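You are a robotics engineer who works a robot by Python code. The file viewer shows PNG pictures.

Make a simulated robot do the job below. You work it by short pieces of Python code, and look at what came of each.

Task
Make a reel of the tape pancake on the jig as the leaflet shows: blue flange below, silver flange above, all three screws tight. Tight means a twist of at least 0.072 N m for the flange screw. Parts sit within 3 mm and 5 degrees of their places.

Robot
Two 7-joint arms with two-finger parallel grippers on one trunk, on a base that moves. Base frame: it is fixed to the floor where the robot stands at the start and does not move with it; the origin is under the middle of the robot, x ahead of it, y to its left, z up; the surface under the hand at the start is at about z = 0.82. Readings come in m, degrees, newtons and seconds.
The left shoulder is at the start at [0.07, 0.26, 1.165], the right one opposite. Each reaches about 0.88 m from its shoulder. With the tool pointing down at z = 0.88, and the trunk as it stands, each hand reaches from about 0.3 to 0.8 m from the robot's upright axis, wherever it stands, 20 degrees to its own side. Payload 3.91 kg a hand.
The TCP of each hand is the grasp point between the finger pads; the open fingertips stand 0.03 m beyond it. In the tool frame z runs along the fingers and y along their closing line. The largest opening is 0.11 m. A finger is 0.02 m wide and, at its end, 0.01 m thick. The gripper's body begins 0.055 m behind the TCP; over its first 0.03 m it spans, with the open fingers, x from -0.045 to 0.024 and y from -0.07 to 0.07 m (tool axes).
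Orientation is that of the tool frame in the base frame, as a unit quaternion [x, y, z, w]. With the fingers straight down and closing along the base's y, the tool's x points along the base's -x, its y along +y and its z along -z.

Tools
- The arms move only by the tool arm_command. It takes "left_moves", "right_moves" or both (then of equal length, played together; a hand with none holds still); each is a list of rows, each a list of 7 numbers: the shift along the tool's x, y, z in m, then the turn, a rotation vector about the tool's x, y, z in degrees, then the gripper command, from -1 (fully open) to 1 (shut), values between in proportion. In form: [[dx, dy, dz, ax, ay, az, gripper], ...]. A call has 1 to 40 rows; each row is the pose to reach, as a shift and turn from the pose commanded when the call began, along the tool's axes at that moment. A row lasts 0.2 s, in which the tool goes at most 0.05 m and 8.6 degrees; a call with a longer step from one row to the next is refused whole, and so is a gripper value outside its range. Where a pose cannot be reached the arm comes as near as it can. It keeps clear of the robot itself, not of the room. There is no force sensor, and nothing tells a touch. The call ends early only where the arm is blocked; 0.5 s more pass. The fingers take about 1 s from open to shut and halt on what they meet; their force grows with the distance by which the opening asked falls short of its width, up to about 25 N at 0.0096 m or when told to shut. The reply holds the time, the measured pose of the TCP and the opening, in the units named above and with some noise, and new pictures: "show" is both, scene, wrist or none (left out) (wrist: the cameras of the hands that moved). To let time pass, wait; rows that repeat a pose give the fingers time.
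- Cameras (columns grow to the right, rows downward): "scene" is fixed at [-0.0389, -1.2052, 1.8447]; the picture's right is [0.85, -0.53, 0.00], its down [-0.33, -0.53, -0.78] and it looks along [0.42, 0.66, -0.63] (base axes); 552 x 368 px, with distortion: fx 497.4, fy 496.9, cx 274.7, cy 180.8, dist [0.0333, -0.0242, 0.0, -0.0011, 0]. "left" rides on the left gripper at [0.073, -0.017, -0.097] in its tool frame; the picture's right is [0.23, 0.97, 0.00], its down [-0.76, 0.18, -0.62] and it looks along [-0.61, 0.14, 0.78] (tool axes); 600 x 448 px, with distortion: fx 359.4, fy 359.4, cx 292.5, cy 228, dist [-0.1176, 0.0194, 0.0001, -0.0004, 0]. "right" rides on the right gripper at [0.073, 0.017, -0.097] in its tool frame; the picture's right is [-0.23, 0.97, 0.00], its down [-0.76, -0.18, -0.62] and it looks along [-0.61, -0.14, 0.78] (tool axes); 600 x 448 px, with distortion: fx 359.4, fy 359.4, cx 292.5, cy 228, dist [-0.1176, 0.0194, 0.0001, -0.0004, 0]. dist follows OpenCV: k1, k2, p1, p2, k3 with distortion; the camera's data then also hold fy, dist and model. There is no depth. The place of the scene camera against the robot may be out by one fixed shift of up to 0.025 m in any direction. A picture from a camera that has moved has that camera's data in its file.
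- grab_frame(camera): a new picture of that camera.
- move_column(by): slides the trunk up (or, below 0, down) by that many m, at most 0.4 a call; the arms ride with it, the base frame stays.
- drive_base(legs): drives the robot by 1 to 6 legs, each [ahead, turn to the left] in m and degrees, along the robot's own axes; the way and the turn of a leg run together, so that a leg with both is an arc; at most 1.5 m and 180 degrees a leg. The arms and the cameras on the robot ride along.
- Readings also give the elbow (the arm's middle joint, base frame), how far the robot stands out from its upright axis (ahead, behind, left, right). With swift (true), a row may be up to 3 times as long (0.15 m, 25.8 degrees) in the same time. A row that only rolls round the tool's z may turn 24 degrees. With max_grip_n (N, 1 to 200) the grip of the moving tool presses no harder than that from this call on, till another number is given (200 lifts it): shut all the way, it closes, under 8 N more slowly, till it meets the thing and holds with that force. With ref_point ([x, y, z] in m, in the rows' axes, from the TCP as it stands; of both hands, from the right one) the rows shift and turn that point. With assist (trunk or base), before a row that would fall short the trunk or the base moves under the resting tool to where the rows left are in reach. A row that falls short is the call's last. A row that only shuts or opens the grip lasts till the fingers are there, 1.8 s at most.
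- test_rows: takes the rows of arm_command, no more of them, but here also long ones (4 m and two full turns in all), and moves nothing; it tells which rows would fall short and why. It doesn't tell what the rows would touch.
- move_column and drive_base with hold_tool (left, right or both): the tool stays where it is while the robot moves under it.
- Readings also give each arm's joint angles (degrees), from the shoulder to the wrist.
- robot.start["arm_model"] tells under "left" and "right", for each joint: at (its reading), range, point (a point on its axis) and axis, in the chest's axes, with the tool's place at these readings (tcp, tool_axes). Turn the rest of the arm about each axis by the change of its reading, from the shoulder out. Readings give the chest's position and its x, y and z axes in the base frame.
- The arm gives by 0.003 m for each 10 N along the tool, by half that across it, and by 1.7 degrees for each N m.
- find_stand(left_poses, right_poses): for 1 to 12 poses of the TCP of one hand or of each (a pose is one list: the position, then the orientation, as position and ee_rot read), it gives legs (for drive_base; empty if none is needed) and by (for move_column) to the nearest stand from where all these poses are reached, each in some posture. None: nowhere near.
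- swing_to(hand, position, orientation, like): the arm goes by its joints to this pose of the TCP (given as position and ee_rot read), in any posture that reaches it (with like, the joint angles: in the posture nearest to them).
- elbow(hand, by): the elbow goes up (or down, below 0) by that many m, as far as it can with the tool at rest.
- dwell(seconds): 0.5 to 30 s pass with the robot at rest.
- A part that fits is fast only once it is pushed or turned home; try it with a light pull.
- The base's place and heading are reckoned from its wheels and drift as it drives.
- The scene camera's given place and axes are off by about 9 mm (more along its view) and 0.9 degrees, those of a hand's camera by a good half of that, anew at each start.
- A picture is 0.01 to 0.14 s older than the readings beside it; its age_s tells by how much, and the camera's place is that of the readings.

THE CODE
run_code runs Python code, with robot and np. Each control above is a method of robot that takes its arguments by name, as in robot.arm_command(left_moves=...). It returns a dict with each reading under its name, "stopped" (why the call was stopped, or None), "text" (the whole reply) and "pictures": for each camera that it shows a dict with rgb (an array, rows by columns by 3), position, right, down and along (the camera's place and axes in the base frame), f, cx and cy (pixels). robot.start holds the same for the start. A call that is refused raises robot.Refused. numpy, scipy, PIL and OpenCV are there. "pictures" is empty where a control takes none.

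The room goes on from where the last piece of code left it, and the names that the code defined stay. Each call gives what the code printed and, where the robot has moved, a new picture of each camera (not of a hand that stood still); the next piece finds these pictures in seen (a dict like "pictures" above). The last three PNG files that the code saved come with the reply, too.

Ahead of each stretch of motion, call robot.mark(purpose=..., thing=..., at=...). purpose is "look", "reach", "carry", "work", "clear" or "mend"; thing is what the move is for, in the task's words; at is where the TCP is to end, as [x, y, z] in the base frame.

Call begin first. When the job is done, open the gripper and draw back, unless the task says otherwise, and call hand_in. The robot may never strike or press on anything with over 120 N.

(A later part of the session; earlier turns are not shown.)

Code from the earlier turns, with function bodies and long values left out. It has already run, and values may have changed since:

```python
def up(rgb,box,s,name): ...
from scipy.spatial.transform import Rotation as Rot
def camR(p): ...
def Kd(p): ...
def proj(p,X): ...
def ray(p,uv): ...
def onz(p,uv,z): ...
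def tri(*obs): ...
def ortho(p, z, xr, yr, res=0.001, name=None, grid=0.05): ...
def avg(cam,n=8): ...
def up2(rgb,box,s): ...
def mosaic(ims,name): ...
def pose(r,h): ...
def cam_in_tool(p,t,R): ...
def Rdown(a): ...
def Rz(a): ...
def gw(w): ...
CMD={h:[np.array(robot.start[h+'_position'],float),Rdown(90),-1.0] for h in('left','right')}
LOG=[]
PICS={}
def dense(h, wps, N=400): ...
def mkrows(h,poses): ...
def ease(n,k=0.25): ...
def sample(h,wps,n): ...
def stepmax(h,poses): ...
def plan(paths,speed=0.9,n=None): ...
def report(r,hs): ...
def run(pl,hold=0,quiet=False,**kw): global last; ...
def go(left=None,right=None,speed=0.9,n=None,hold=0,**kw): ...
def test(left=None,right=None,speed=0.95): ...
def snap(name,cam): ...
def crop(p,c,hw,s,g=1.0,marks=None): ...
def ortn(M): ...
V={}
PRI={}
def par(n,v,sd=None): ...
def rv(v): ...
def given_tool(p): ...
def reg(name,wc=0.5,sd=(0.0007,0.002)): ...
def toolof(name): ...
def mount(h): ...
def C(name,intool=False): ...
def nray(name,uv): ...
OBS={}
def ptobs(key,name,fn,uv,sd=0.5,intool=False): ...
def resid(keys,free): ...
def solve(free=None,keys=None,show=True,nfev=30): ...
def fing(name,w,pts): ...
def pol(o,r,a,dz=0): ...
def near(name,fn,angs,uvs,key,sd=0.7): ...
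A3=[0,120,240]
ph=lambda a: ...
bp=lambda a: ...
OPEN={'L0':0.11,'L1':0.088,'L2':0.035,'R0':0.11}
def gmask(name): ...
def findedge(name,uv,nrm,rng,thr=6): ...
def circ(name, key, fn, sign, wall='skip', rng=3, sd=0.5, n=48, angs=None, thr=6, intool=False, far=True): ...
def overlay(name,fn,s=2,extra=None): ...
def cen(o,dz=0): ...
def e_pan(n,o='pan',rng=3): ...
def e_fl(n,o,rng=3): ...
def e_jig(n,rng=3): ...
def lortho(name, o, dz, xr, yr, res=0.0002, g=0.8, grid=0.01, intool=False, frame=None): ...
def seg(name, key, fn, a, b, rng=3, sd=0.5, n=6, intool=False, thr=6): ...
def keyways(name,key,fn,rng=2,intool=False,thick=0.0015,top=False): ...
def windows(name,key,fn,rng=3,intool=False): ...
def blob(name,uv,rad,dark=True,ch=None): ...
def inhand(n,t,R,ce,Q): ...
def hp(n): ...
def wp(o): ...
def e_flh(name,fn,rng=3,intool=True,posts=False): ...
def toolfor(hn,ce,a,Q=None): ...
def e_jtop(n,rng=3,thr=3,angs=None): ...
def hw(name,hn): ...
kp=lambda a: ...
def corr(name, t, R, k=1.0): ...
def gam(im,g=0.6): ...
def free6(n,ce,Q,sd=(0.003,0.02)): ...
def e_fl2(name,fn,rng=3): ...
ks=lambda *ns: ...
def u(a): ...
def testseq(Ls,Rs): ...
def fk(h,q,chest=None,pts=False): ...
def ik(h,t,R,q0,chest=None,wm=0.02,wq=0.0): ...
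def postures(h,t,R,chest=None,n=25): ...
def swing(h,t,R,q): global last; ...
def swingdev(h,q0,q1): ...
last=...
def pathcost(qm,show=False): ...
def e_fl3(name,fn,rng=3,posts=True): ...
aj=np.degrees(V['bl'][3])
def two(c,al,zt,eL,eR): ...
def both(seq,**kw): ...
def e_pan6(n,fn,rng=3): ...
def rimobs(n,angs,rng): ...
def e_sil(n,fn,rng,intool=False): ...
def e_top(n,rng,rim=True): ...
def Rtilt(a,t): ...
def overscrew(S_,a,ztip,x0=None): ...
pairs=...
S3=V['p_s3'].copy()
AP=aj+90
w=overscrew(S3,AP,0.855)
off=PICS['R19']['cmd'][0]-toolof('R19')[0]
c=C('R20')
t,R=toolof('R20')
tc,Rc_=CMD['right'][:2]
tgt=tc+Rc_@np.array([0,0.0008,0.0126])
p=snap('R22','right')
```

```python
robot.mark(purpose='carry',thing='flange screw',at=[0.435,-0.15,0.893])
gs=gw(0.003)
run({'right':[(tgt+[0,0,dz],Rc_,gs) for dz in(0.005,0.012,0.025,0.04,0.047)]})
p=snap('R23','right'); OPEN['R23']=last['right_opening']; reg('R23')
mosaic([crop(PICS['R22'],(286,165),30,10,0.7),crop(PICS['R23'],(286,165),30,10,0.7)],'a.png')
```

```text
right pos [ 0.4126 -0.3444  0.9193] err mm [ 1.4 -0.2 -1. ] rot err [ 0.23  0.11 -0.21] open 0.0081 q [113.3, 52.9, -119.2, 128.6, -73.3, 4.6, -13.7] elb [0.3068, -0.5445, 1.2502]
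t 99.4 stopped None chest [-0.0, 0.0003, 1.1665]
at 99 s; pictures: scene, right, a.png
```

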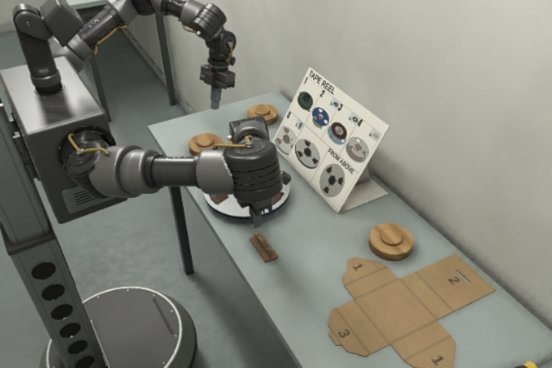

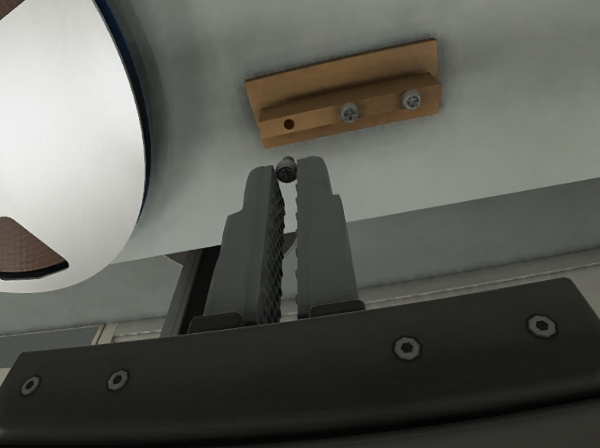

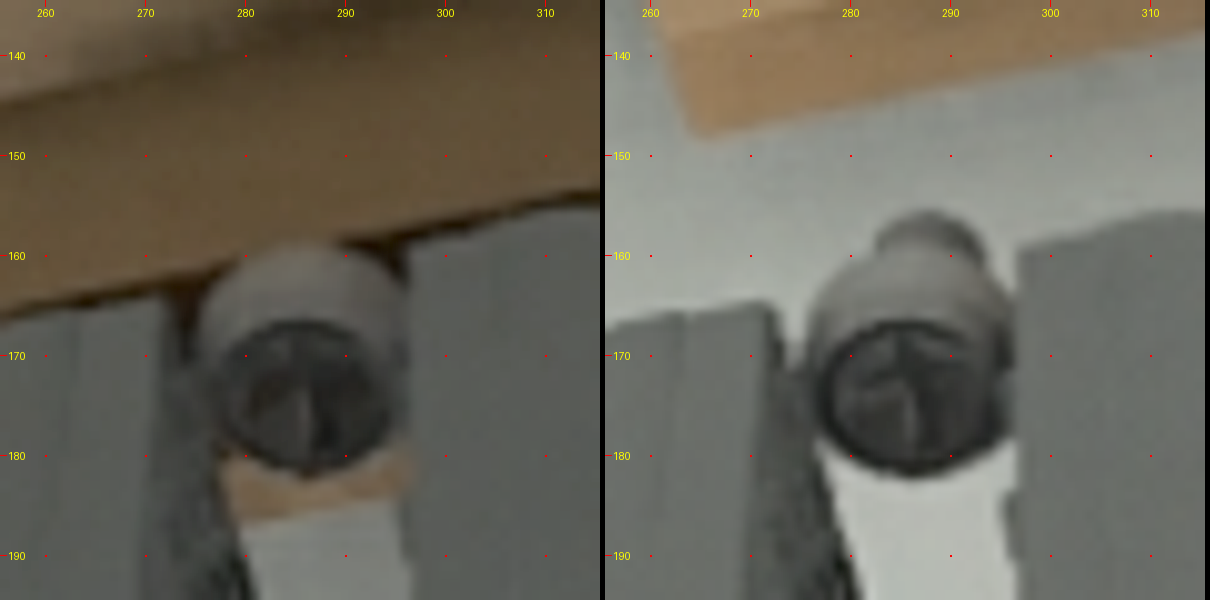

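```python
par('pad',0.0005,0.0007)
def fing(name,w,pts):
    for (sx,sy),uv in pts.items():
        ptobs((name,'f',sx,sy),name,lambda sx=sx,sy=sy:np.array([sx*V['fing'][0],sy*(w/2+V['pad'][0]),V['fing'][1]]),uv,0.7,True)
fing('R0',0.11,{(1,-1):(155,189.6),(-1,-1):(173.8,224.5),(1,1):(429.5,132.5),(-1,1):(429.6,178)})
fing('L0',0.11,{(1,-1):(175.4,108.2),(-1,-1):(173,154),(1,1):(443.3,169.3),(-1,1):(423.7,205)})
fing('L1',0.088,{(1,-1):(204,114.3),(1,1):(420.2,163.3),(-1,1):(401.8,200.5)})
fing('L2',0.0352,{(1,-1):(272.6,129),(1,1):(361.5,149.3),(-1,1):(346.5,188.3)})
fing('R20',0.018,{(1,-1):(260.7,167.2),(-1,-1):(273,205),(1,1):(308.7,156.3)})
fing('R23',0.0081,{(1,-1):(272.3,164.4),(1,1):(296.3,159.3)})
PRI['fing']=(np.array([0.01,0.031]),np.array([0.001,0.002]))
for n in('R21','R22','R23'): reg(n,0.0,(0.001,0.002))
for rng in(4,2):
    for n in('R21','R22','R23'):
        circ(n,'s_out',lambda:(cen('sl'),V['Rf'][0]),1,'top',rng,angs=np.arange(180,330,3),thr=30)
        for k in('s1','s2'): circ(n,('rec',k),lambda k=k:(V['p_'+k],V['rrec'][0]),-1,'top',min(rng,3),n=16,thr=5,sd=0.8)
    ptobs(('R21','p','s3'),'R21',lambda:V['p_s3'],(287.3,173.3),0.6); ptobs(('R21','p','bar'),'R21',lambda:V['p_bar'],(248.8,165.8),0.6)
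    solve(['d_R21','d_R22','d_R23'],ks('R21','R22','R23'),show=False)
used=sorted({k[0] for k in OBS}); act=[n for n in V if (not n.startswith('d_') or n[2:] in used) and n not in('blue2','m_scene','tf','pan2','hs')]
solve(act,nfev=5,show=('m_','fing','pad','sl','p_','d_R2'))
for n in('R21','R22'):
    t,R=toolof(n); print(n,'s3 top in tool',(R.T@(V['p_s3']-t)*1000).round(2),'bar z in tool',(R.T@(V['p_bar']-t)*1000).round(2),'tool-cmd',((t-PICS[n]['cmd'][0])*1000).round(1))
```

```text
rms 0.6 2702
  m_left [-6.6 -7.4 -1.9  6.9 -6.3  4. ] +- [0.2 0.2 0.7 1.  1.  1. ]
  m_right [0.6 2.5 5.2 4.7 6.8 3.1] +- [0.2 0.2 0.6 0.9 1.1 1.1]
  fing [ 9.6 32.3] +- [0.1 0.7]
  sl [ 488.4 -153.5  855.2 3087.6] +- [0.2 0.2 0.6 1.7]
  p_s3 [ 417.7 -344.1  847.2] +- [0.3 0.3 0.8]
  p_s2 [ 415.9 -374.   847.9] +- [0.3 0.3 0.8]
  p_cfar [ 438.6 -325.8  823.3] +- [0.3 0.3 0.9]
  p_cnear [ 399.5 -323.6  823.6] +- [0.4 0.5 1.3]
  p_bar [ 423.  -329.8  843.8] +- [0.3 0.3 0.8]
  d_R20 [-0.1 -0.   0.8 -0.5 -0.3 -0.3] +- [0.3 0.3 0.3 1.5 1.7 1.2]
  p_s1 [ 414.1 -404.1  847.6] +- [0.4 0.3 0.9]
  d_R21 [-0.  -0.2 -1.2  0.1 -0.1  0.3] +- [0.3 0.3 0.3 1.7 1.7 1.2]
  d_R22 [ 0.3  0.2 -0.1  0.5 -0.   1. ] +- [0.3 0.3 0.3 1.7 1.7 1.2]
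  d_R23 [ 0.1  0.6  0.1 -0.4 -0.4 -0.6] +- [0.3 0.3 0.4 1.6 1.8 1.1]
  pad [0.7] +- [0.1]
R21 s3 top in tool [ 6.18  0.54 30.1 ] bar z in tool [ 10.55 -14.08  33.55] tool-cmd [0.3 1.  4. ]
R22 s3 top in tool [ 5.64  0.85 30.15] bar z in tool [ 10.02 -13.76  33.62] tool-cmd [0.9 1.2 4.1]
at 99 s; pictures: none, as the robot has not moved
```

```python
ct=C('R23',True); ST=onz(ct,(286.0,174.3),0.03015); print('head top in tool',ST*1000)
v=ray(ct,(287.8,155.4)); s_=(ST[0]+0.0018-ct['position'][0])/v[0]; print('shank tip',(ct['position']+s_*v)*1000)
v=ray(ct,(285.5,158.8)); s_=(ST[0]+0.004-ct['position'][0])/v[0]; print('head underside',(ct['position']+s_*v)*1000)
ZU=0.0334; asl=np.degrees(V['sl'][3]); ZS=V['sl'][2]
HOLE={a:pol('sl',V['rs'][0],a) for a in A3}; print(HOLE)
def at_hole(hole,a,h,st):
    # tool pose with the screw's axis on the hole and the fingertips h above the flange
    R=Rdown(a); return HOLE[hole]+[0,0,h]-R@np.array([st[0],st[1],ZU]),R
A0=asl+90
w=at_hole(0,A0,0.012,ST)
robot.mark(purpose='carry',thing='flange screw',at=at_hole(0,A0,0.005,ST)[0].round(4).tolist())
go(right=[(np.array([0.425,-0.24,0.922]),Rdown(A0),gs),(w[0]+[0,-0.004,0.008],w[1],gs),(*w,gs)],speed=0.7)
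p=snap('R24','right'); OPEN['R24']=last['right_opening']; reg('R24')
for rng in(5,2.5):
    e_top('R24',rng); solve(['d_R24'],ks('R24'),show=rng<3)
t,R=toolof('R24'); print('hole in tool',(R.T@(HOLE[0]-t)*1000).round(2),'tool-cmd',((t-CMD['right'][0])*1000).round(1))
overlay('R24','a.png'); crop(p,(286,160),30,12,0.7,proj(C('R24'),HOLE[0])).save('b.png')
```

```text
head top in tool [ 5.22192784 -0.27829319 30.15      ]
shank tip [ 7.02192784  0.66666869 42.20284068]
head underside [ 9.22192784  0.39877222 35.27863318]
{0: array([ 0.44127672, -0.15099393,  0.85520641]), 120: array([ 0.50979021, -0.1956487 ,  0.85520641]), 240: array([ 0.51420563, -0.11398689,  0.85520641])}
right pos [ 0.4367 -0.1517  0.8991] err mm [ 0.7 -0.7 -1.5] rot err [0.01 0.23 0.12] open 0.0081 q [105.4, 21.2, -112.8, 120.8, -68.1, 4.0, 10.4] elb [0.4239, -0.372, 1.2543]
t 101.4 stopped None chest [0.0005, 0.0001, 1.1668]
rms 0.49 39
  d_R24 [ 0.3 -1.3  0.3  0.8  0.6 -0.2] +- [0.1 0.1 0.1 0.9 1.5 1.3]
hole in tool [ 5.04 -0.94 45.63] tool-cmd [ 0.3 -0.7  0.2]
at 101 s; pictures: scene, right, a.png, b.png
```

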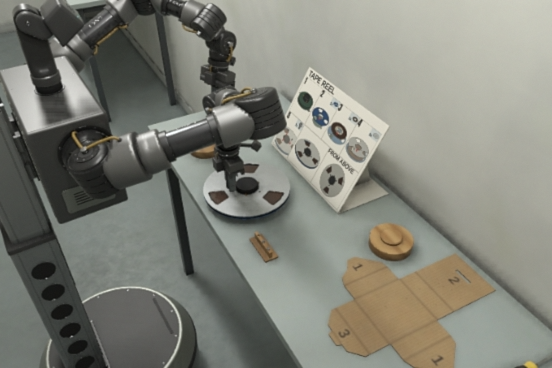

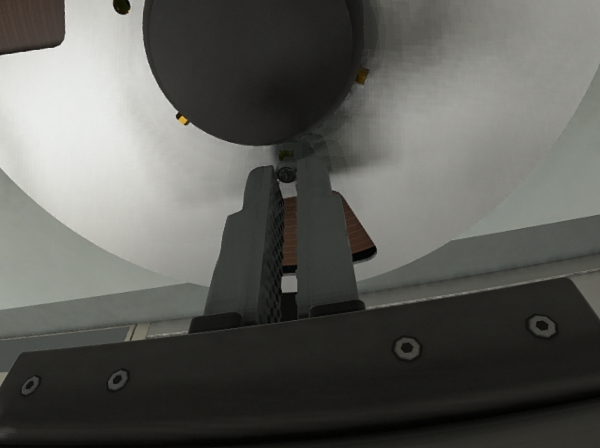

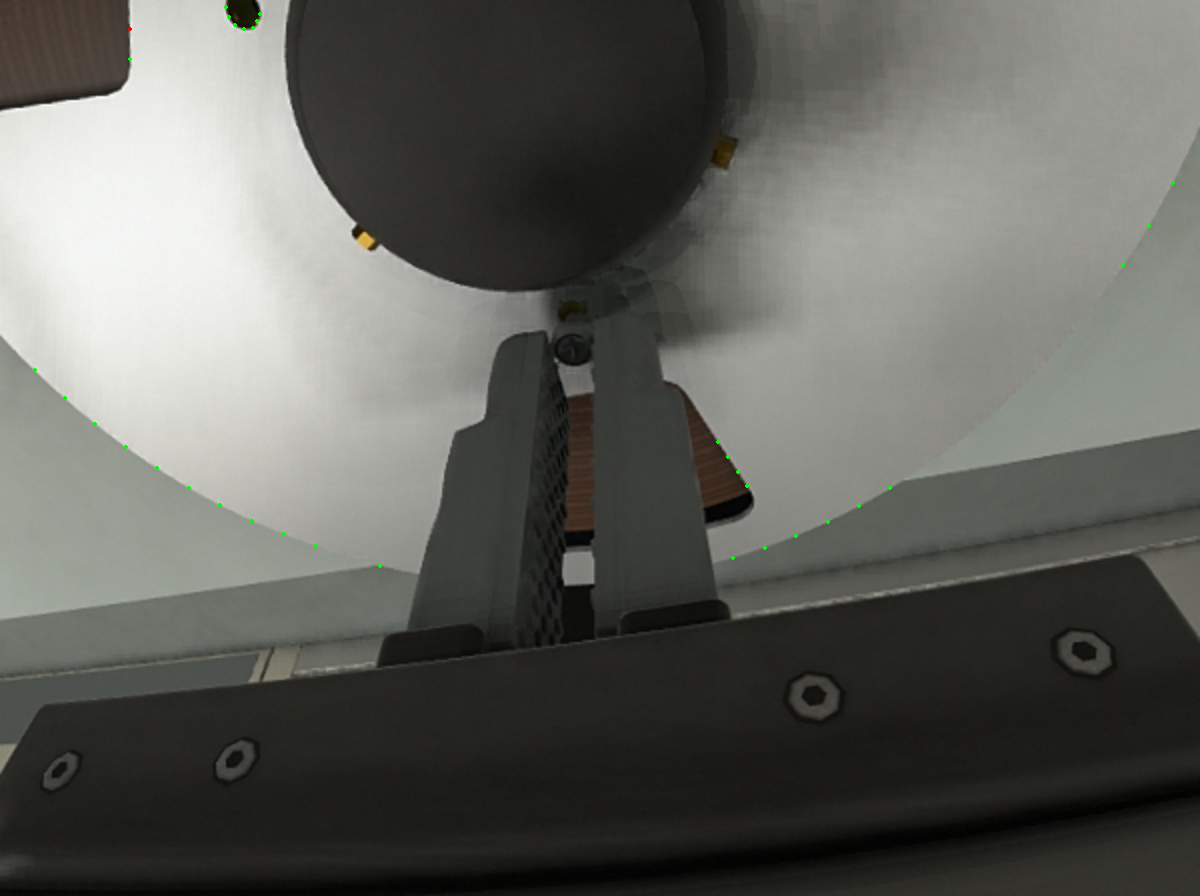

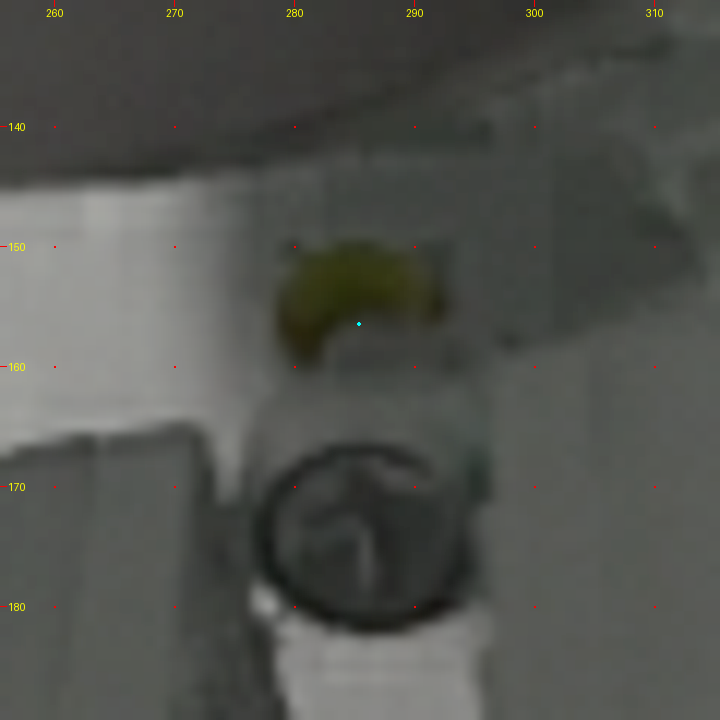

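```python
print(onz(ct,(287.5,160.3),0.0414)*1000)
def fit_top(n,w=None,show=False,wc=0.3):
    p=snap(n,'right'); OPEN[n]=last['right_opening'] if w is None else w; reg(n,wc,(0.0012,0.002))
    for rng in(5,2.5):
        e_top(n,rng); circ(n,'jt2',lambda:(cen('jig',V['ht'][1]),V['ht'][0]),1,'skip',rng,thr=12,sd=0.8); solve(['d_'+n],ks(n),show=False)
    return toolof(n)
def state(n,hole):
    t,R=toolof(n); hl=R.T@(HOLE[hole]-t)*1000
    print(n,'hole in tool',hl[:2].round(2),'tips over flange',round(hl[2]-ZU*1000,2),'tool-cmd',((t-PICS[n]['cmd'][0])*1000).round(1),'yaw',round(np.degrees(np.arctan2(R[1,1],R[0,1]))%360,1),'open',OPEN[n]); return hl
tc,Rc_=CMD['right'][:2]; base=tc+Rc_@np.array([-0.0002,-0.0010,0])
run({'right':[(base+[0,0,-dz],Rc_,gs) for dz in(0.001,0.003,0.005,0.007,0.0085)]})
fit_top('R25'); state('R25',0)
mosaic([crop(PICS['R24'],(286,165),30,10,0.6),crop(PICS['R25'],(286,165),30,10,0.6,proj(C('R25'),HOLE[0]))],'a.png'); overlay('R25','b.png');
```

```text
[ 5.2537025  0.1191613 41.4      ]
right pos [ 0.4356 -0.1512  0.8917] err mm [-0.3 -1.2 -0.4] rot err [0.   0.11 0.23] open 0.0081 q [104.3, 21.0, -113.2, 120.6, -67.8, 2.8, 10.3] elb [0.4237, -0.3693, 1.2432]
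t 102.6 stopped None chest [0.0001, 0.0004, 1.1668]
R25 hole in tool [5.26 0.03] tips over flange 4.31 tool-cmd [ 0.3 -0.8  0.8] yaw 267.0 open 0.0081
at 103 s; pictures: scene, right, a.png, b.png
```

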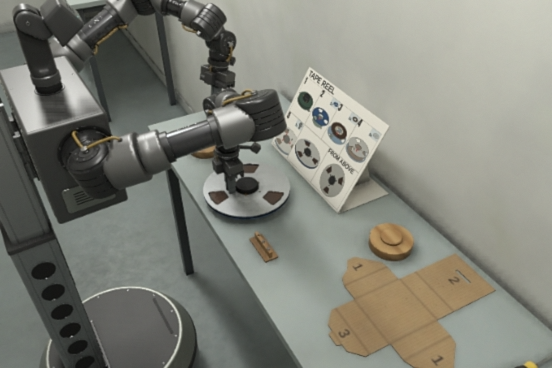

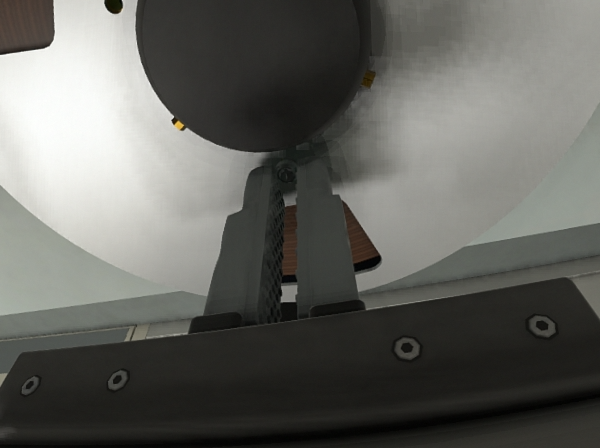

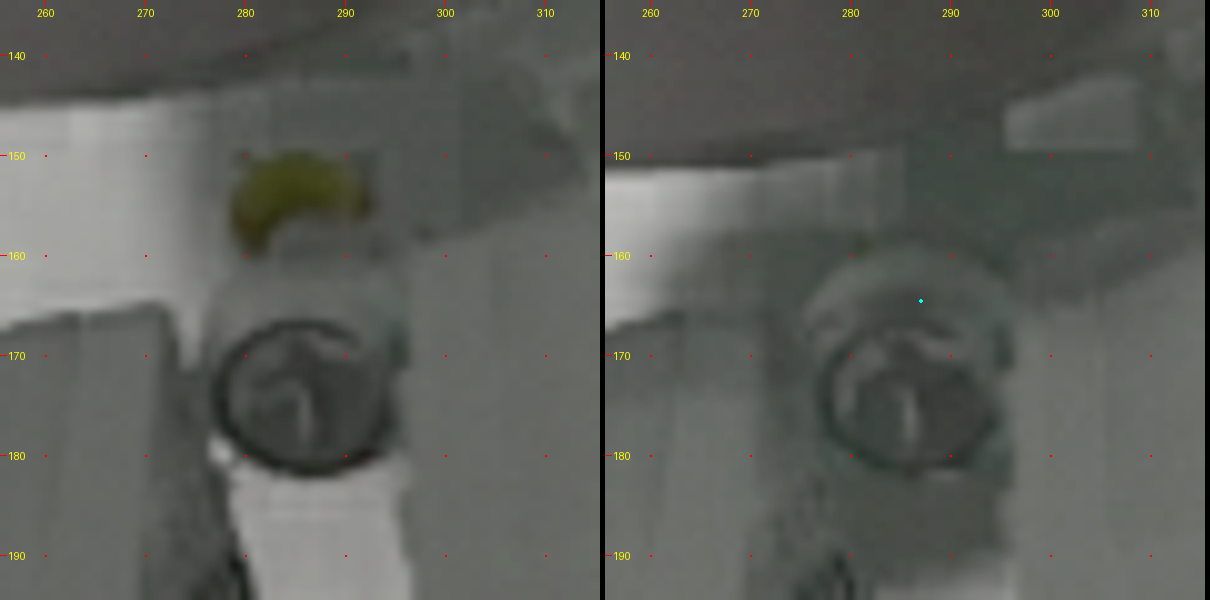

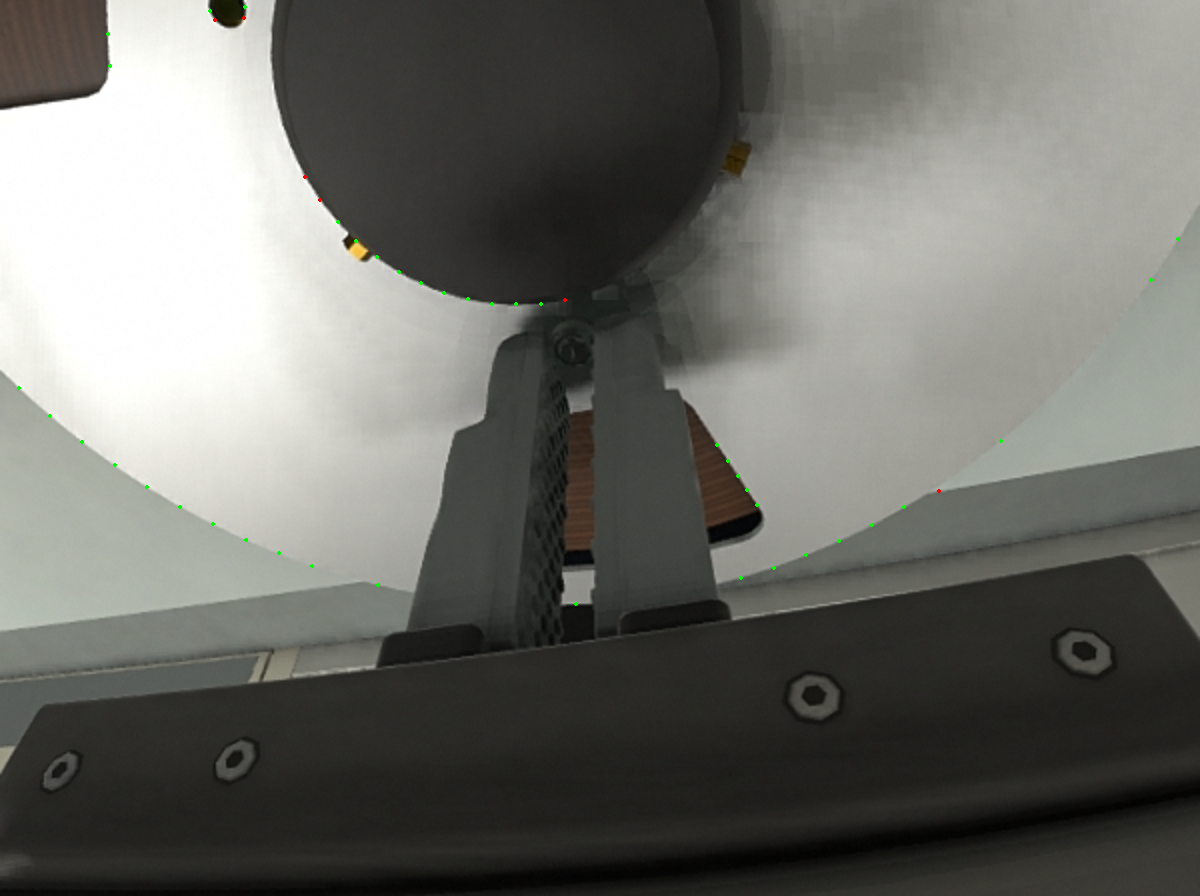

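```python
ST=np.array([0.0052,0.0,ZU])
tc,Rc_=CMD['right'][:2]; PIV=tc+Rc_@ST   # commanded point on the screw's axis at fingertip height
def P_(a,dz,g,piv=None,st=None):
    R=Rdown(a); piv=PIV if piv is None else piv; st=ST if st is None else st
    return (piv+[0,0,dz]-R@st,R,g)
robot.mark(purpose='work',thing='flange screw',at=P_(A0-30,-0.002,gs)[0].round(4).tolist())
run({'right':[P_(A0,-0.0012,gs)]+[P_(A0-d,-0.0018,gs) for d in(7.5,15,22.5,30)]})
fit_top('R26'); state('R26',0)
mosaic([crop(PICS['R25'],(286,165),30,10,0.6),crop(PICS['R26'],(286,165),30,10,0.6,proj(C('R26'),HOLE[0]))],'a.png'); overlay('R26','b.png');
```

```text
right pos [ 0.4369 -0.1475  0.8905] err mm [ 0.2 -0.1  0.2] rot err [-0.14 -0.08 -0.04] open 0.0081 q [102.7, 20.9, -111.1, 120.0, -70.0, 2.2, 40.6] elb [0.4283, -0.37, 1.2365]
t 104.0 stopped None chest [0.0001, 0.0005, 1.1668]
R26 hole in tool [5.95 0.39] tips over flange 2.47 tool-cmd [-0.3  0.   0.8] yaw 236.9 open 0.0081
at 104 s; pictures: scene, right, a.png, b.png
```

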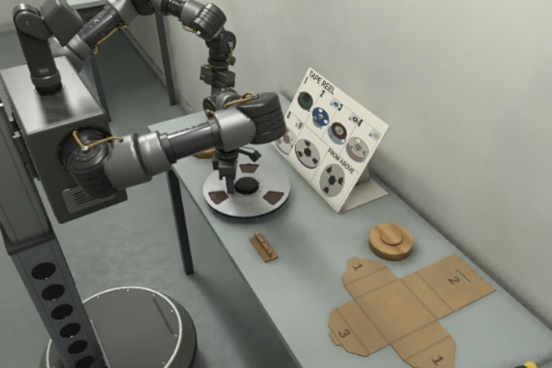

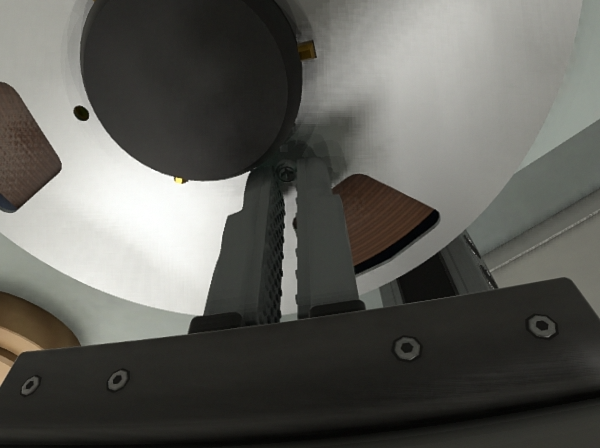

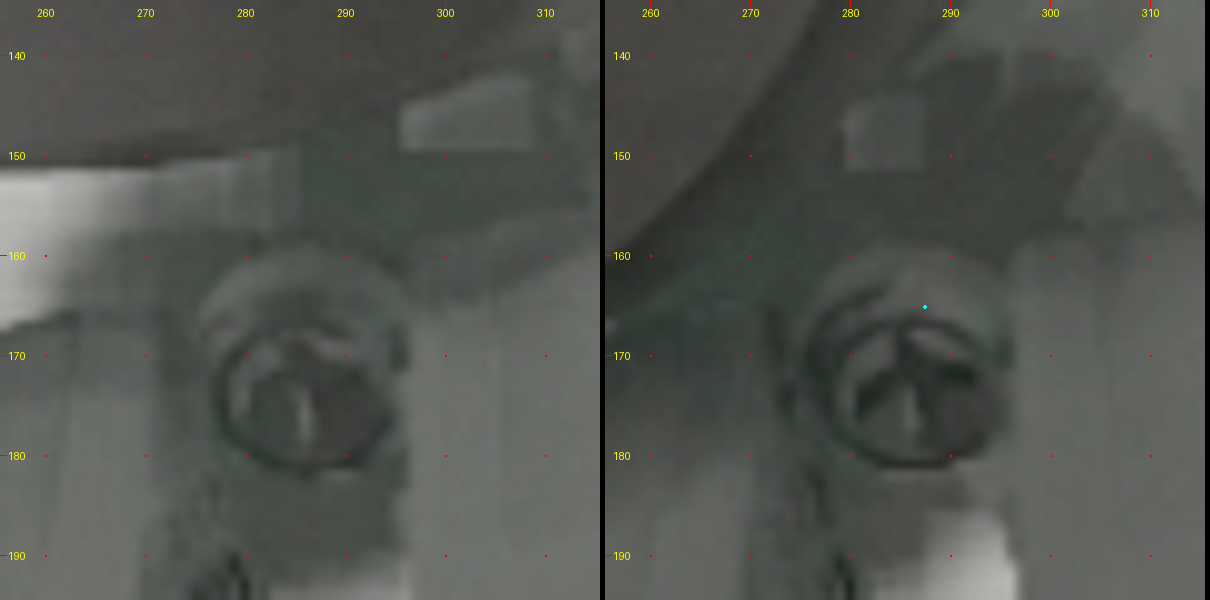

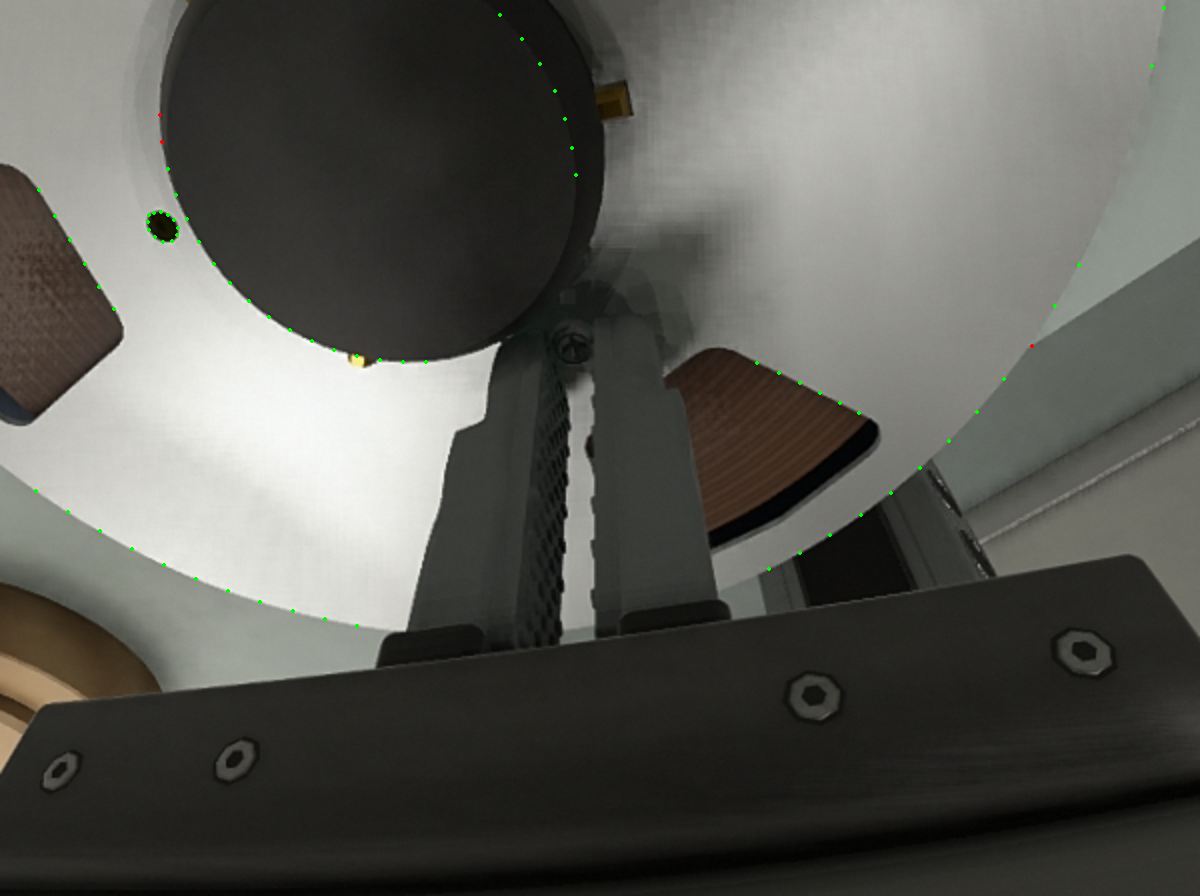

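```python
PIV=PIV+Rdown(A0-30)@np.array([0.0003,0.0002,0]); ST[0]=0.0053
run({'right':[P_(A0+d,dz,gs) for d,dz in zip(np.linspace(-30,30,9)[1:],np.linspace(-0.0022,-0.0036,8))]})
fit_top('R27'); state('R27',0)
mosaic([crop(PICS['R26'],(286,165),30,10,0.6),crop(PICS['R27'],(286,165),30,10,0.6,proj(C('R27'),HOLE[0]))],'a.png'); overlay('R27','b.png');
```

```text
right pos [ 0.4364 -0.1522  0.8904] err mm [-0.1  0.8  1.9] rot err [ 0.22 -0.42 -0.19] open 0.0081 q [105.1, 21.2, -114.1, 121.0, -67.0, 2.5, -19.4] elb [0.424, -0.3707, 1.2497]
t 106.0 stopped None chest [-0.0005, 0.0005, 1.1647]
R27 hole in tool [ 4.27 -0.06] tips over flange 2.84 tool-cmd [ 1.  -0.   2.9] yaw 296.9 open 0.0081
at 106 s; pictures: scene, right, a.png, b.png
```

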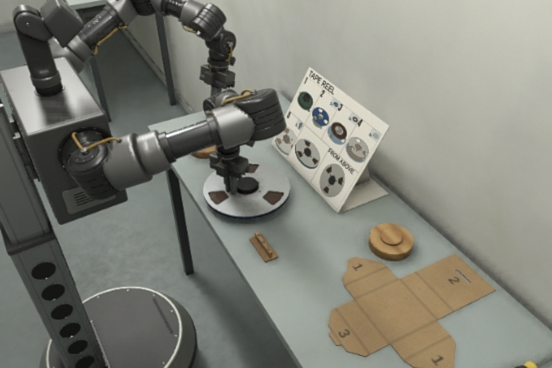

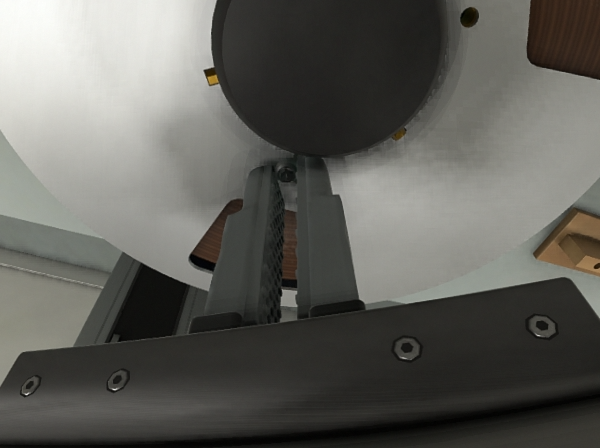

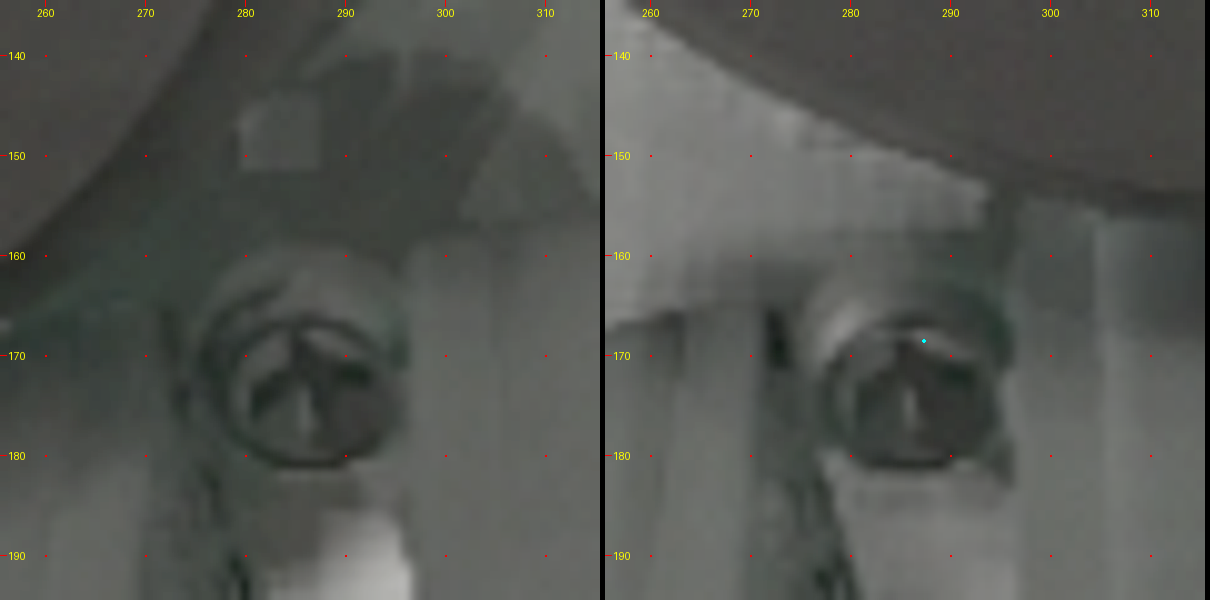

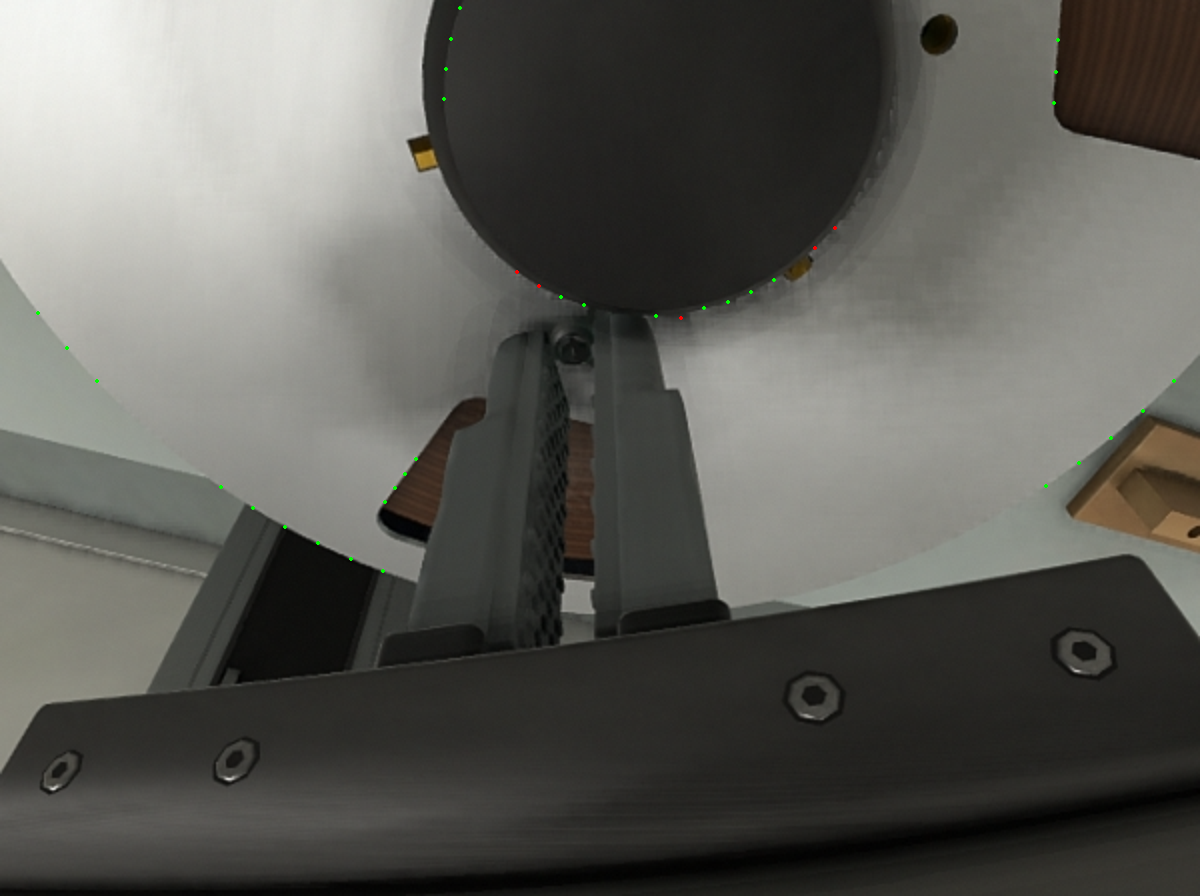

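```python
PIV=PIV-Rdown(A0-30)@np.array([0.0003,0.0002,0])
go_=gw(0.0118)
run({'right':[P_(A0+d,-0.0034,gs) for d in np.linspace(30,-31,9)[1:]]})
fit_top('R28'); state('R28',0)
run({'right':[P_(A0-31,-0.0028,go_)]})
fit_top('R29'); state('R29',0)
mosaic([crop(PICS['R28'],(286,165),30,10,0.6),crop(PICS['R29'],(286,165),30,10,0.6,proj(C('R29'),HOLE[0]))],'a.png')
```

```text
right pos [ 0.4371 -0.1469  0.8897] err mm [0.4 0.4 1. ] rot err [-0.29 -0.15  0.13] open 0.0081 q [103.3, 20.6, -111.7, 120.0, -69.5, 2.4, 41.5] elb [0.4277, -0.3664, 1.2382]
t 108.0 stopped None chest [-0.001, -0.0001, 1.1651]
R28 hole in tool [5.96 0.43] tips over flange 2.37 tool-cmd [-0.2  0.1  2.2] yaw 236.2 open 0.0081
right pos [ 0.4372 -0.147   0.8886] err mm [ 0.5  0.3 -0.7] rot err [-0.14 -0.08  0.02] open 0.0124 q [103.2, 20.6, -111.7, 119.9, -69.5, 2.4, 41.5] elb [0.425, -0.3688, 1.235]
t 108.8 stopped None chest [-0.0007, -0.0, 1.165]
R29 hole in tool [5.86 0.55] tips over flange 1.17 tool-cmd [-0.   0.1  0.5] yaw 236.1 open 0.0124
at 109 s; pictures: scene, right, a.png
```

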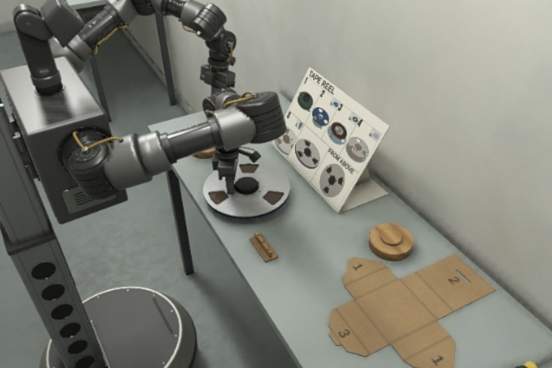

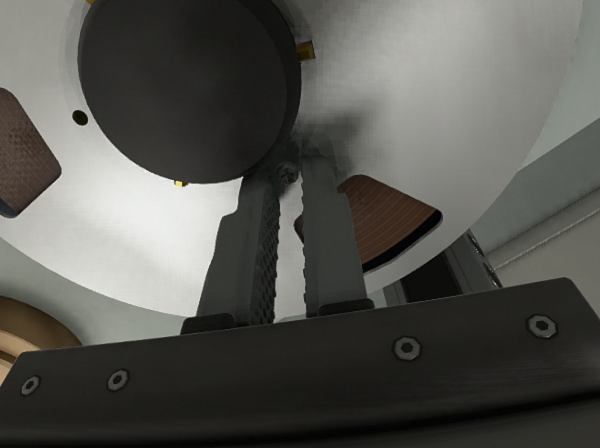

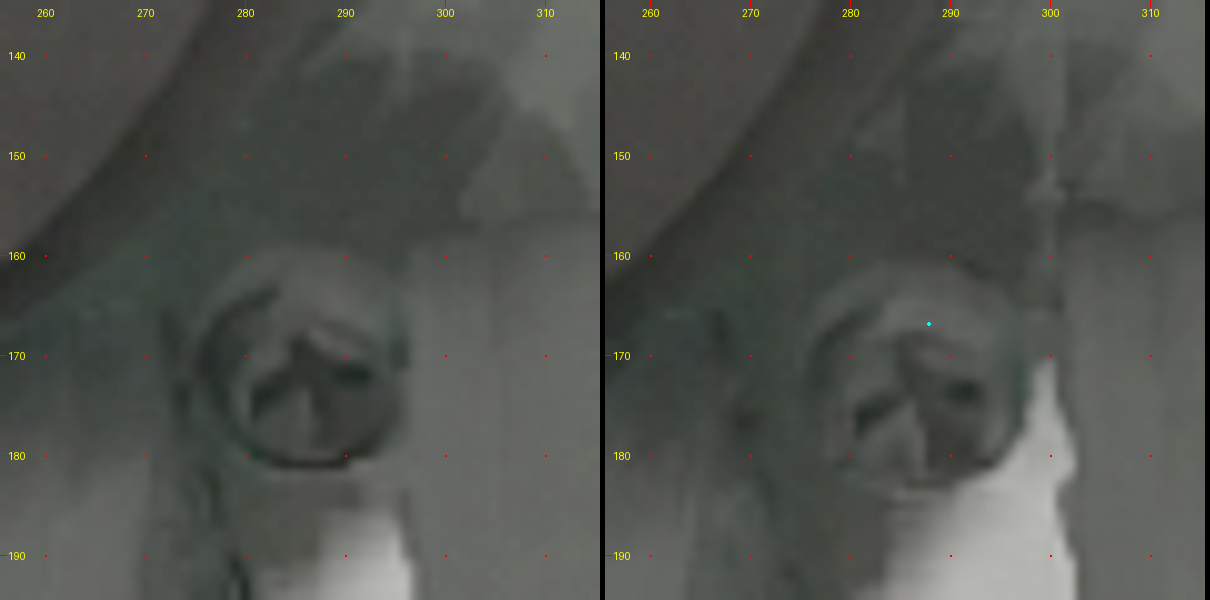

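```python
def run_ref(seq,quiet=False,**kw):
    # seq of (yaw, dz, grip) about the screw's axis
    global last
    for i in range(0,len(seq),40):
        part=seq[i:i+40]; t0,R0_,_=CMD['right']; p0=t0+R0_@ST; rows=[]
        for a,dz,g_ in part:
            sh=R0_.T@(PIV+[0,0,dz]-p0); sh[np.abs(sh)<1e-7]=0
            ro=Rot.from_matrix(R0_.T@Rdown(a)).as_rotvec(degrees=True); ro[np.abs(ro)<1e-6]=0
            rows.append([*map(float,sh),*map(float,ro),float(g_)])
        r=robot.arm_command(right_moves=rows,ref_point=ST.tolist(),**kw); last=r; LOG.append(r)
        CMD['right']=list(P_(*part[-1]))
        if r['stopped']: print('STOPPED',r['text']); break
    if not quiet: report(r,['right'])
def cycle(Ac,dz,gc,push=0.0,ph=34,nr=4,frm=None):
    frm=-ph if frm is None else frm
    s=[(Ac+d,dz,go_) for d in np.linspace(frm,ph,nr+1)[1:]]+[(Ac+ph,dz,go_),(Ac+ph,dz,gc)]
    if push: s.append((Ac+ph,dz-push,gc))
    s+=[(Ac+d,dz-push,gc) for d in np.linspace(ph,-ph,nr+1)[1:]]+[(Ac-ph,dz,gc),(Ac-ph,dz,go_)]
    return s
ST[0]=0.0068; DZ=-0.0030
seq=[(A0-31,DZ,go_)]+cycle(A0,DZ,gs,0.001,frm=-31)+cycle(A0,DZ,gs,0.001)+cycle(A0,DZ,gs,0.001)
print(len(seq))
robot.mark(purpose='work',thing='flange screw',at=P_(A0-34,DZ,gs)[0].round(4).tolist())
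try: run_ref(seq)
except robot.Refused as ex: print(ex)
fit_top('R30'); state('R30',0)
mosaic([crop(PICS['R29'],(286,165),30,10,0.6),crop(PICS['R30'],(286,165),30,10,0.6,proj(C('R30'),HOLE[0]))],'a.png')
```

```text
40
row 9 steps farther than a row can; nothing moved
R30 hole in tool [5.86 0.56] tips over flange 1.17 tool-cmd [-0.   0.1  0.5] yaw 236.1 open 0.0124
at 109 s; pictures: scene, a.png
```

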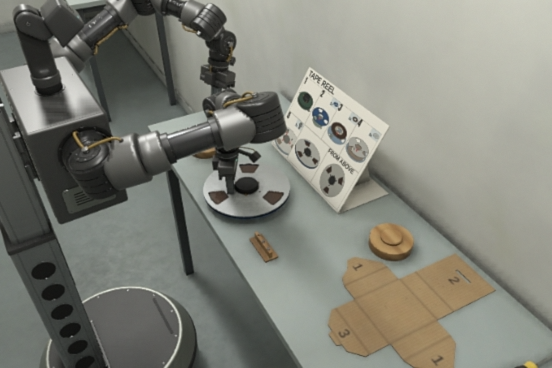

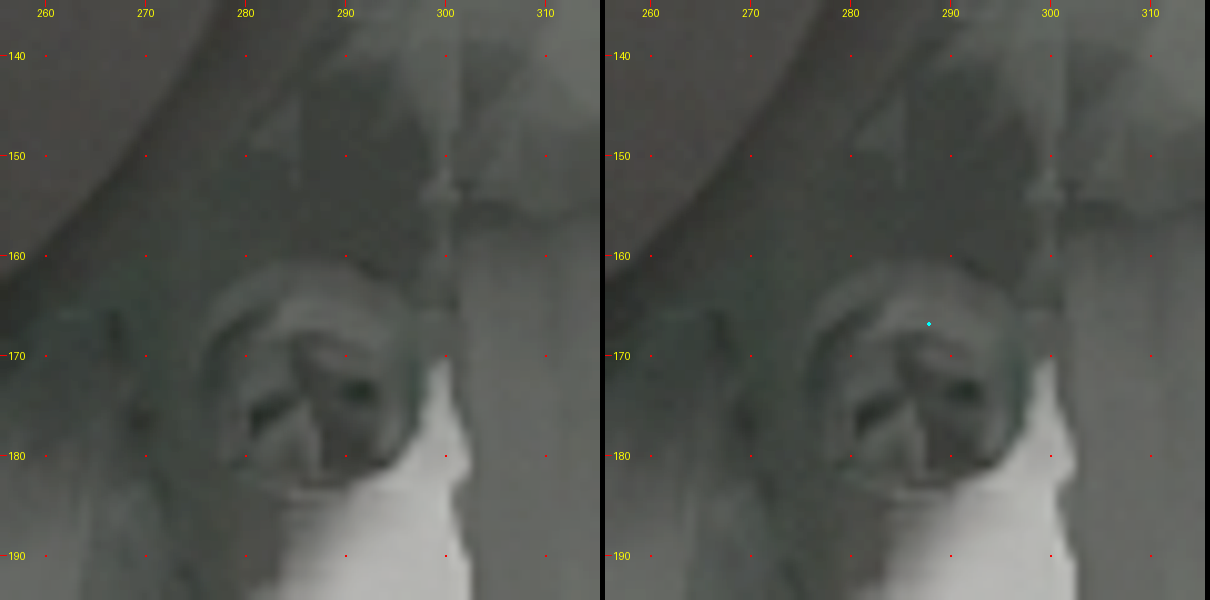

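```python
ST[0]=0.0067
run_ref(seq)
fit_top('R30'); state('R30',0)
mosaic([crop(PICS['R29'],(286,165),30,10,0.6),crop(PICS['R30'],(286,165),30,10,0.6,proj(C('R30'),HOLE[0]))],'a.png')
```

```text
right pos [ 0.4358 -0.1461  0.8887] err mm [ 0.1  0.1 -0.4] rot err [ 0.04  0.11 -0.25] open 0.0124 q [103.4, 20.5, -111.8, 120.0, -69.2, 2.7, 44.7] elb [0.425, -0.3688, 1.235]
t 118.7 stopped None chest [-0.0003, 0.0019, 1.1641]
R30 hole in tool [7.17 0.48] tips over flange 0.92 tool-cmd [ 0.1 -0.   0.4] yaw 233.0 open 0.0124
at 119 s; pictures: scene, right, a.png
```

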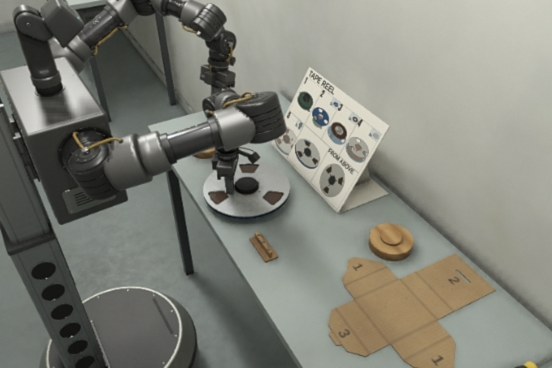

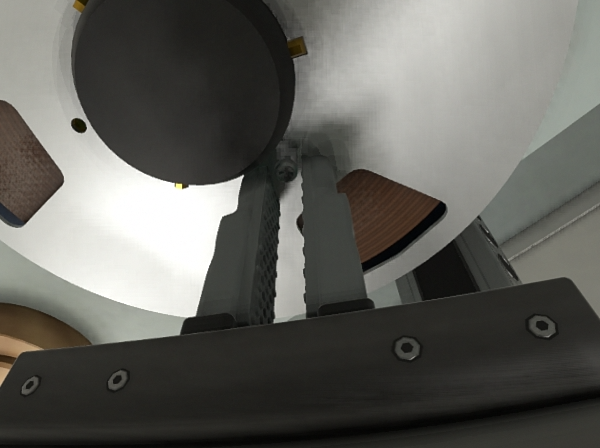

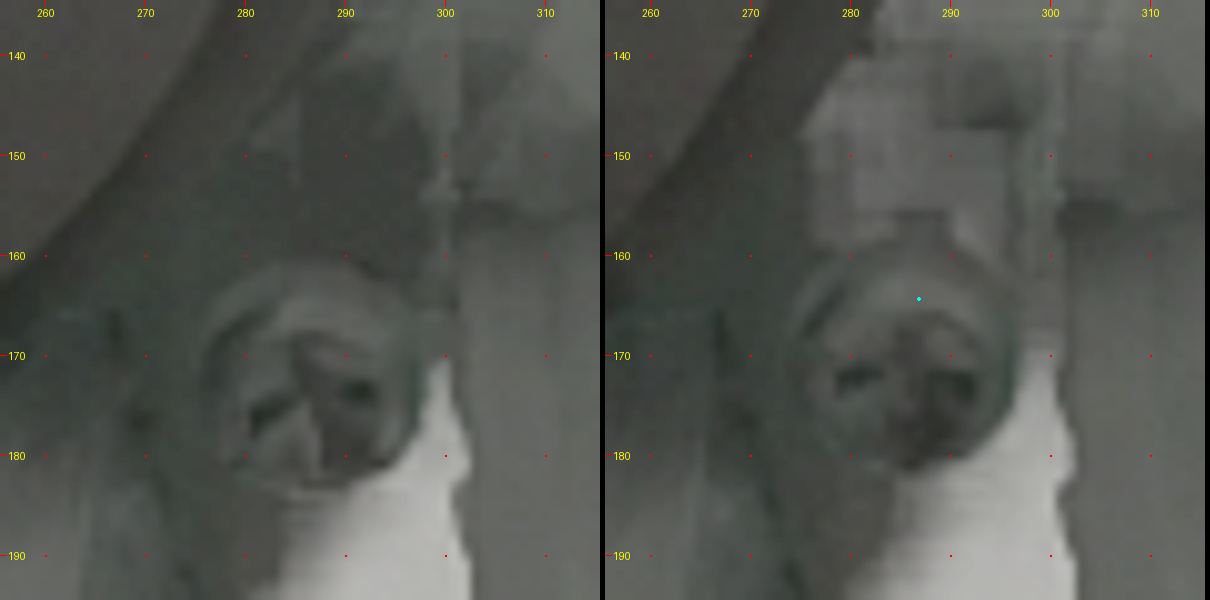

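```python
def headfit(n,hole,h0=0.005,show=True):
    # height of the head's top over the flange, from its outline on the far side and the recess
    par('hd_'+n,HOLE[hole]+[0,0,h0],np.array([0.00001,0.00001,0.003]))
    return
run_ref(sum([cycle(A0,DZ,gs,0.001) for i in range(3)],[]),quiet=True)
fit_top('R31'); state('R31',0)
run_ref(sum([cycle(A0,DZ,gs,0.001) for i in range(3)],[]))
fit_top('R32'); state('R32',0)
mosaic([crop(PICS[n],(286,168),20,11,0.6,proj(C(n),[HOLE[0]+[0,0,h] for h in(0,0.0033,0.0058)])) for n in('R30','R31','R32')],'a.png')
```

```text
R31 hole in tool [ 7.93 -0.05] tips over flange 1.78 tool-cmd [-1.  -0.   1.2] yaw 233.0 open 0.0124
right pos [ 0.4352 -0.1453  0.8865] err mm [-0.5  0.9 -2.6] rot err [-0.25 -0.04  0.15] open 0.0123 q [103.0, 20.5, -111.3, 120.2, -69.8, 2.3, 44.9] elb [0.4262, -0.3653, 1.2349]
t 139.1 stopped None chest [0.0008, -0.0005, 1.1636]
R32 hole in tool [7.88 0.51] tips over flange 0.96 tool-cmd [-0.5  0.5  0.4] yaw 233.1 open 0.0123
at 139 s; pictures: scene, a.png
```

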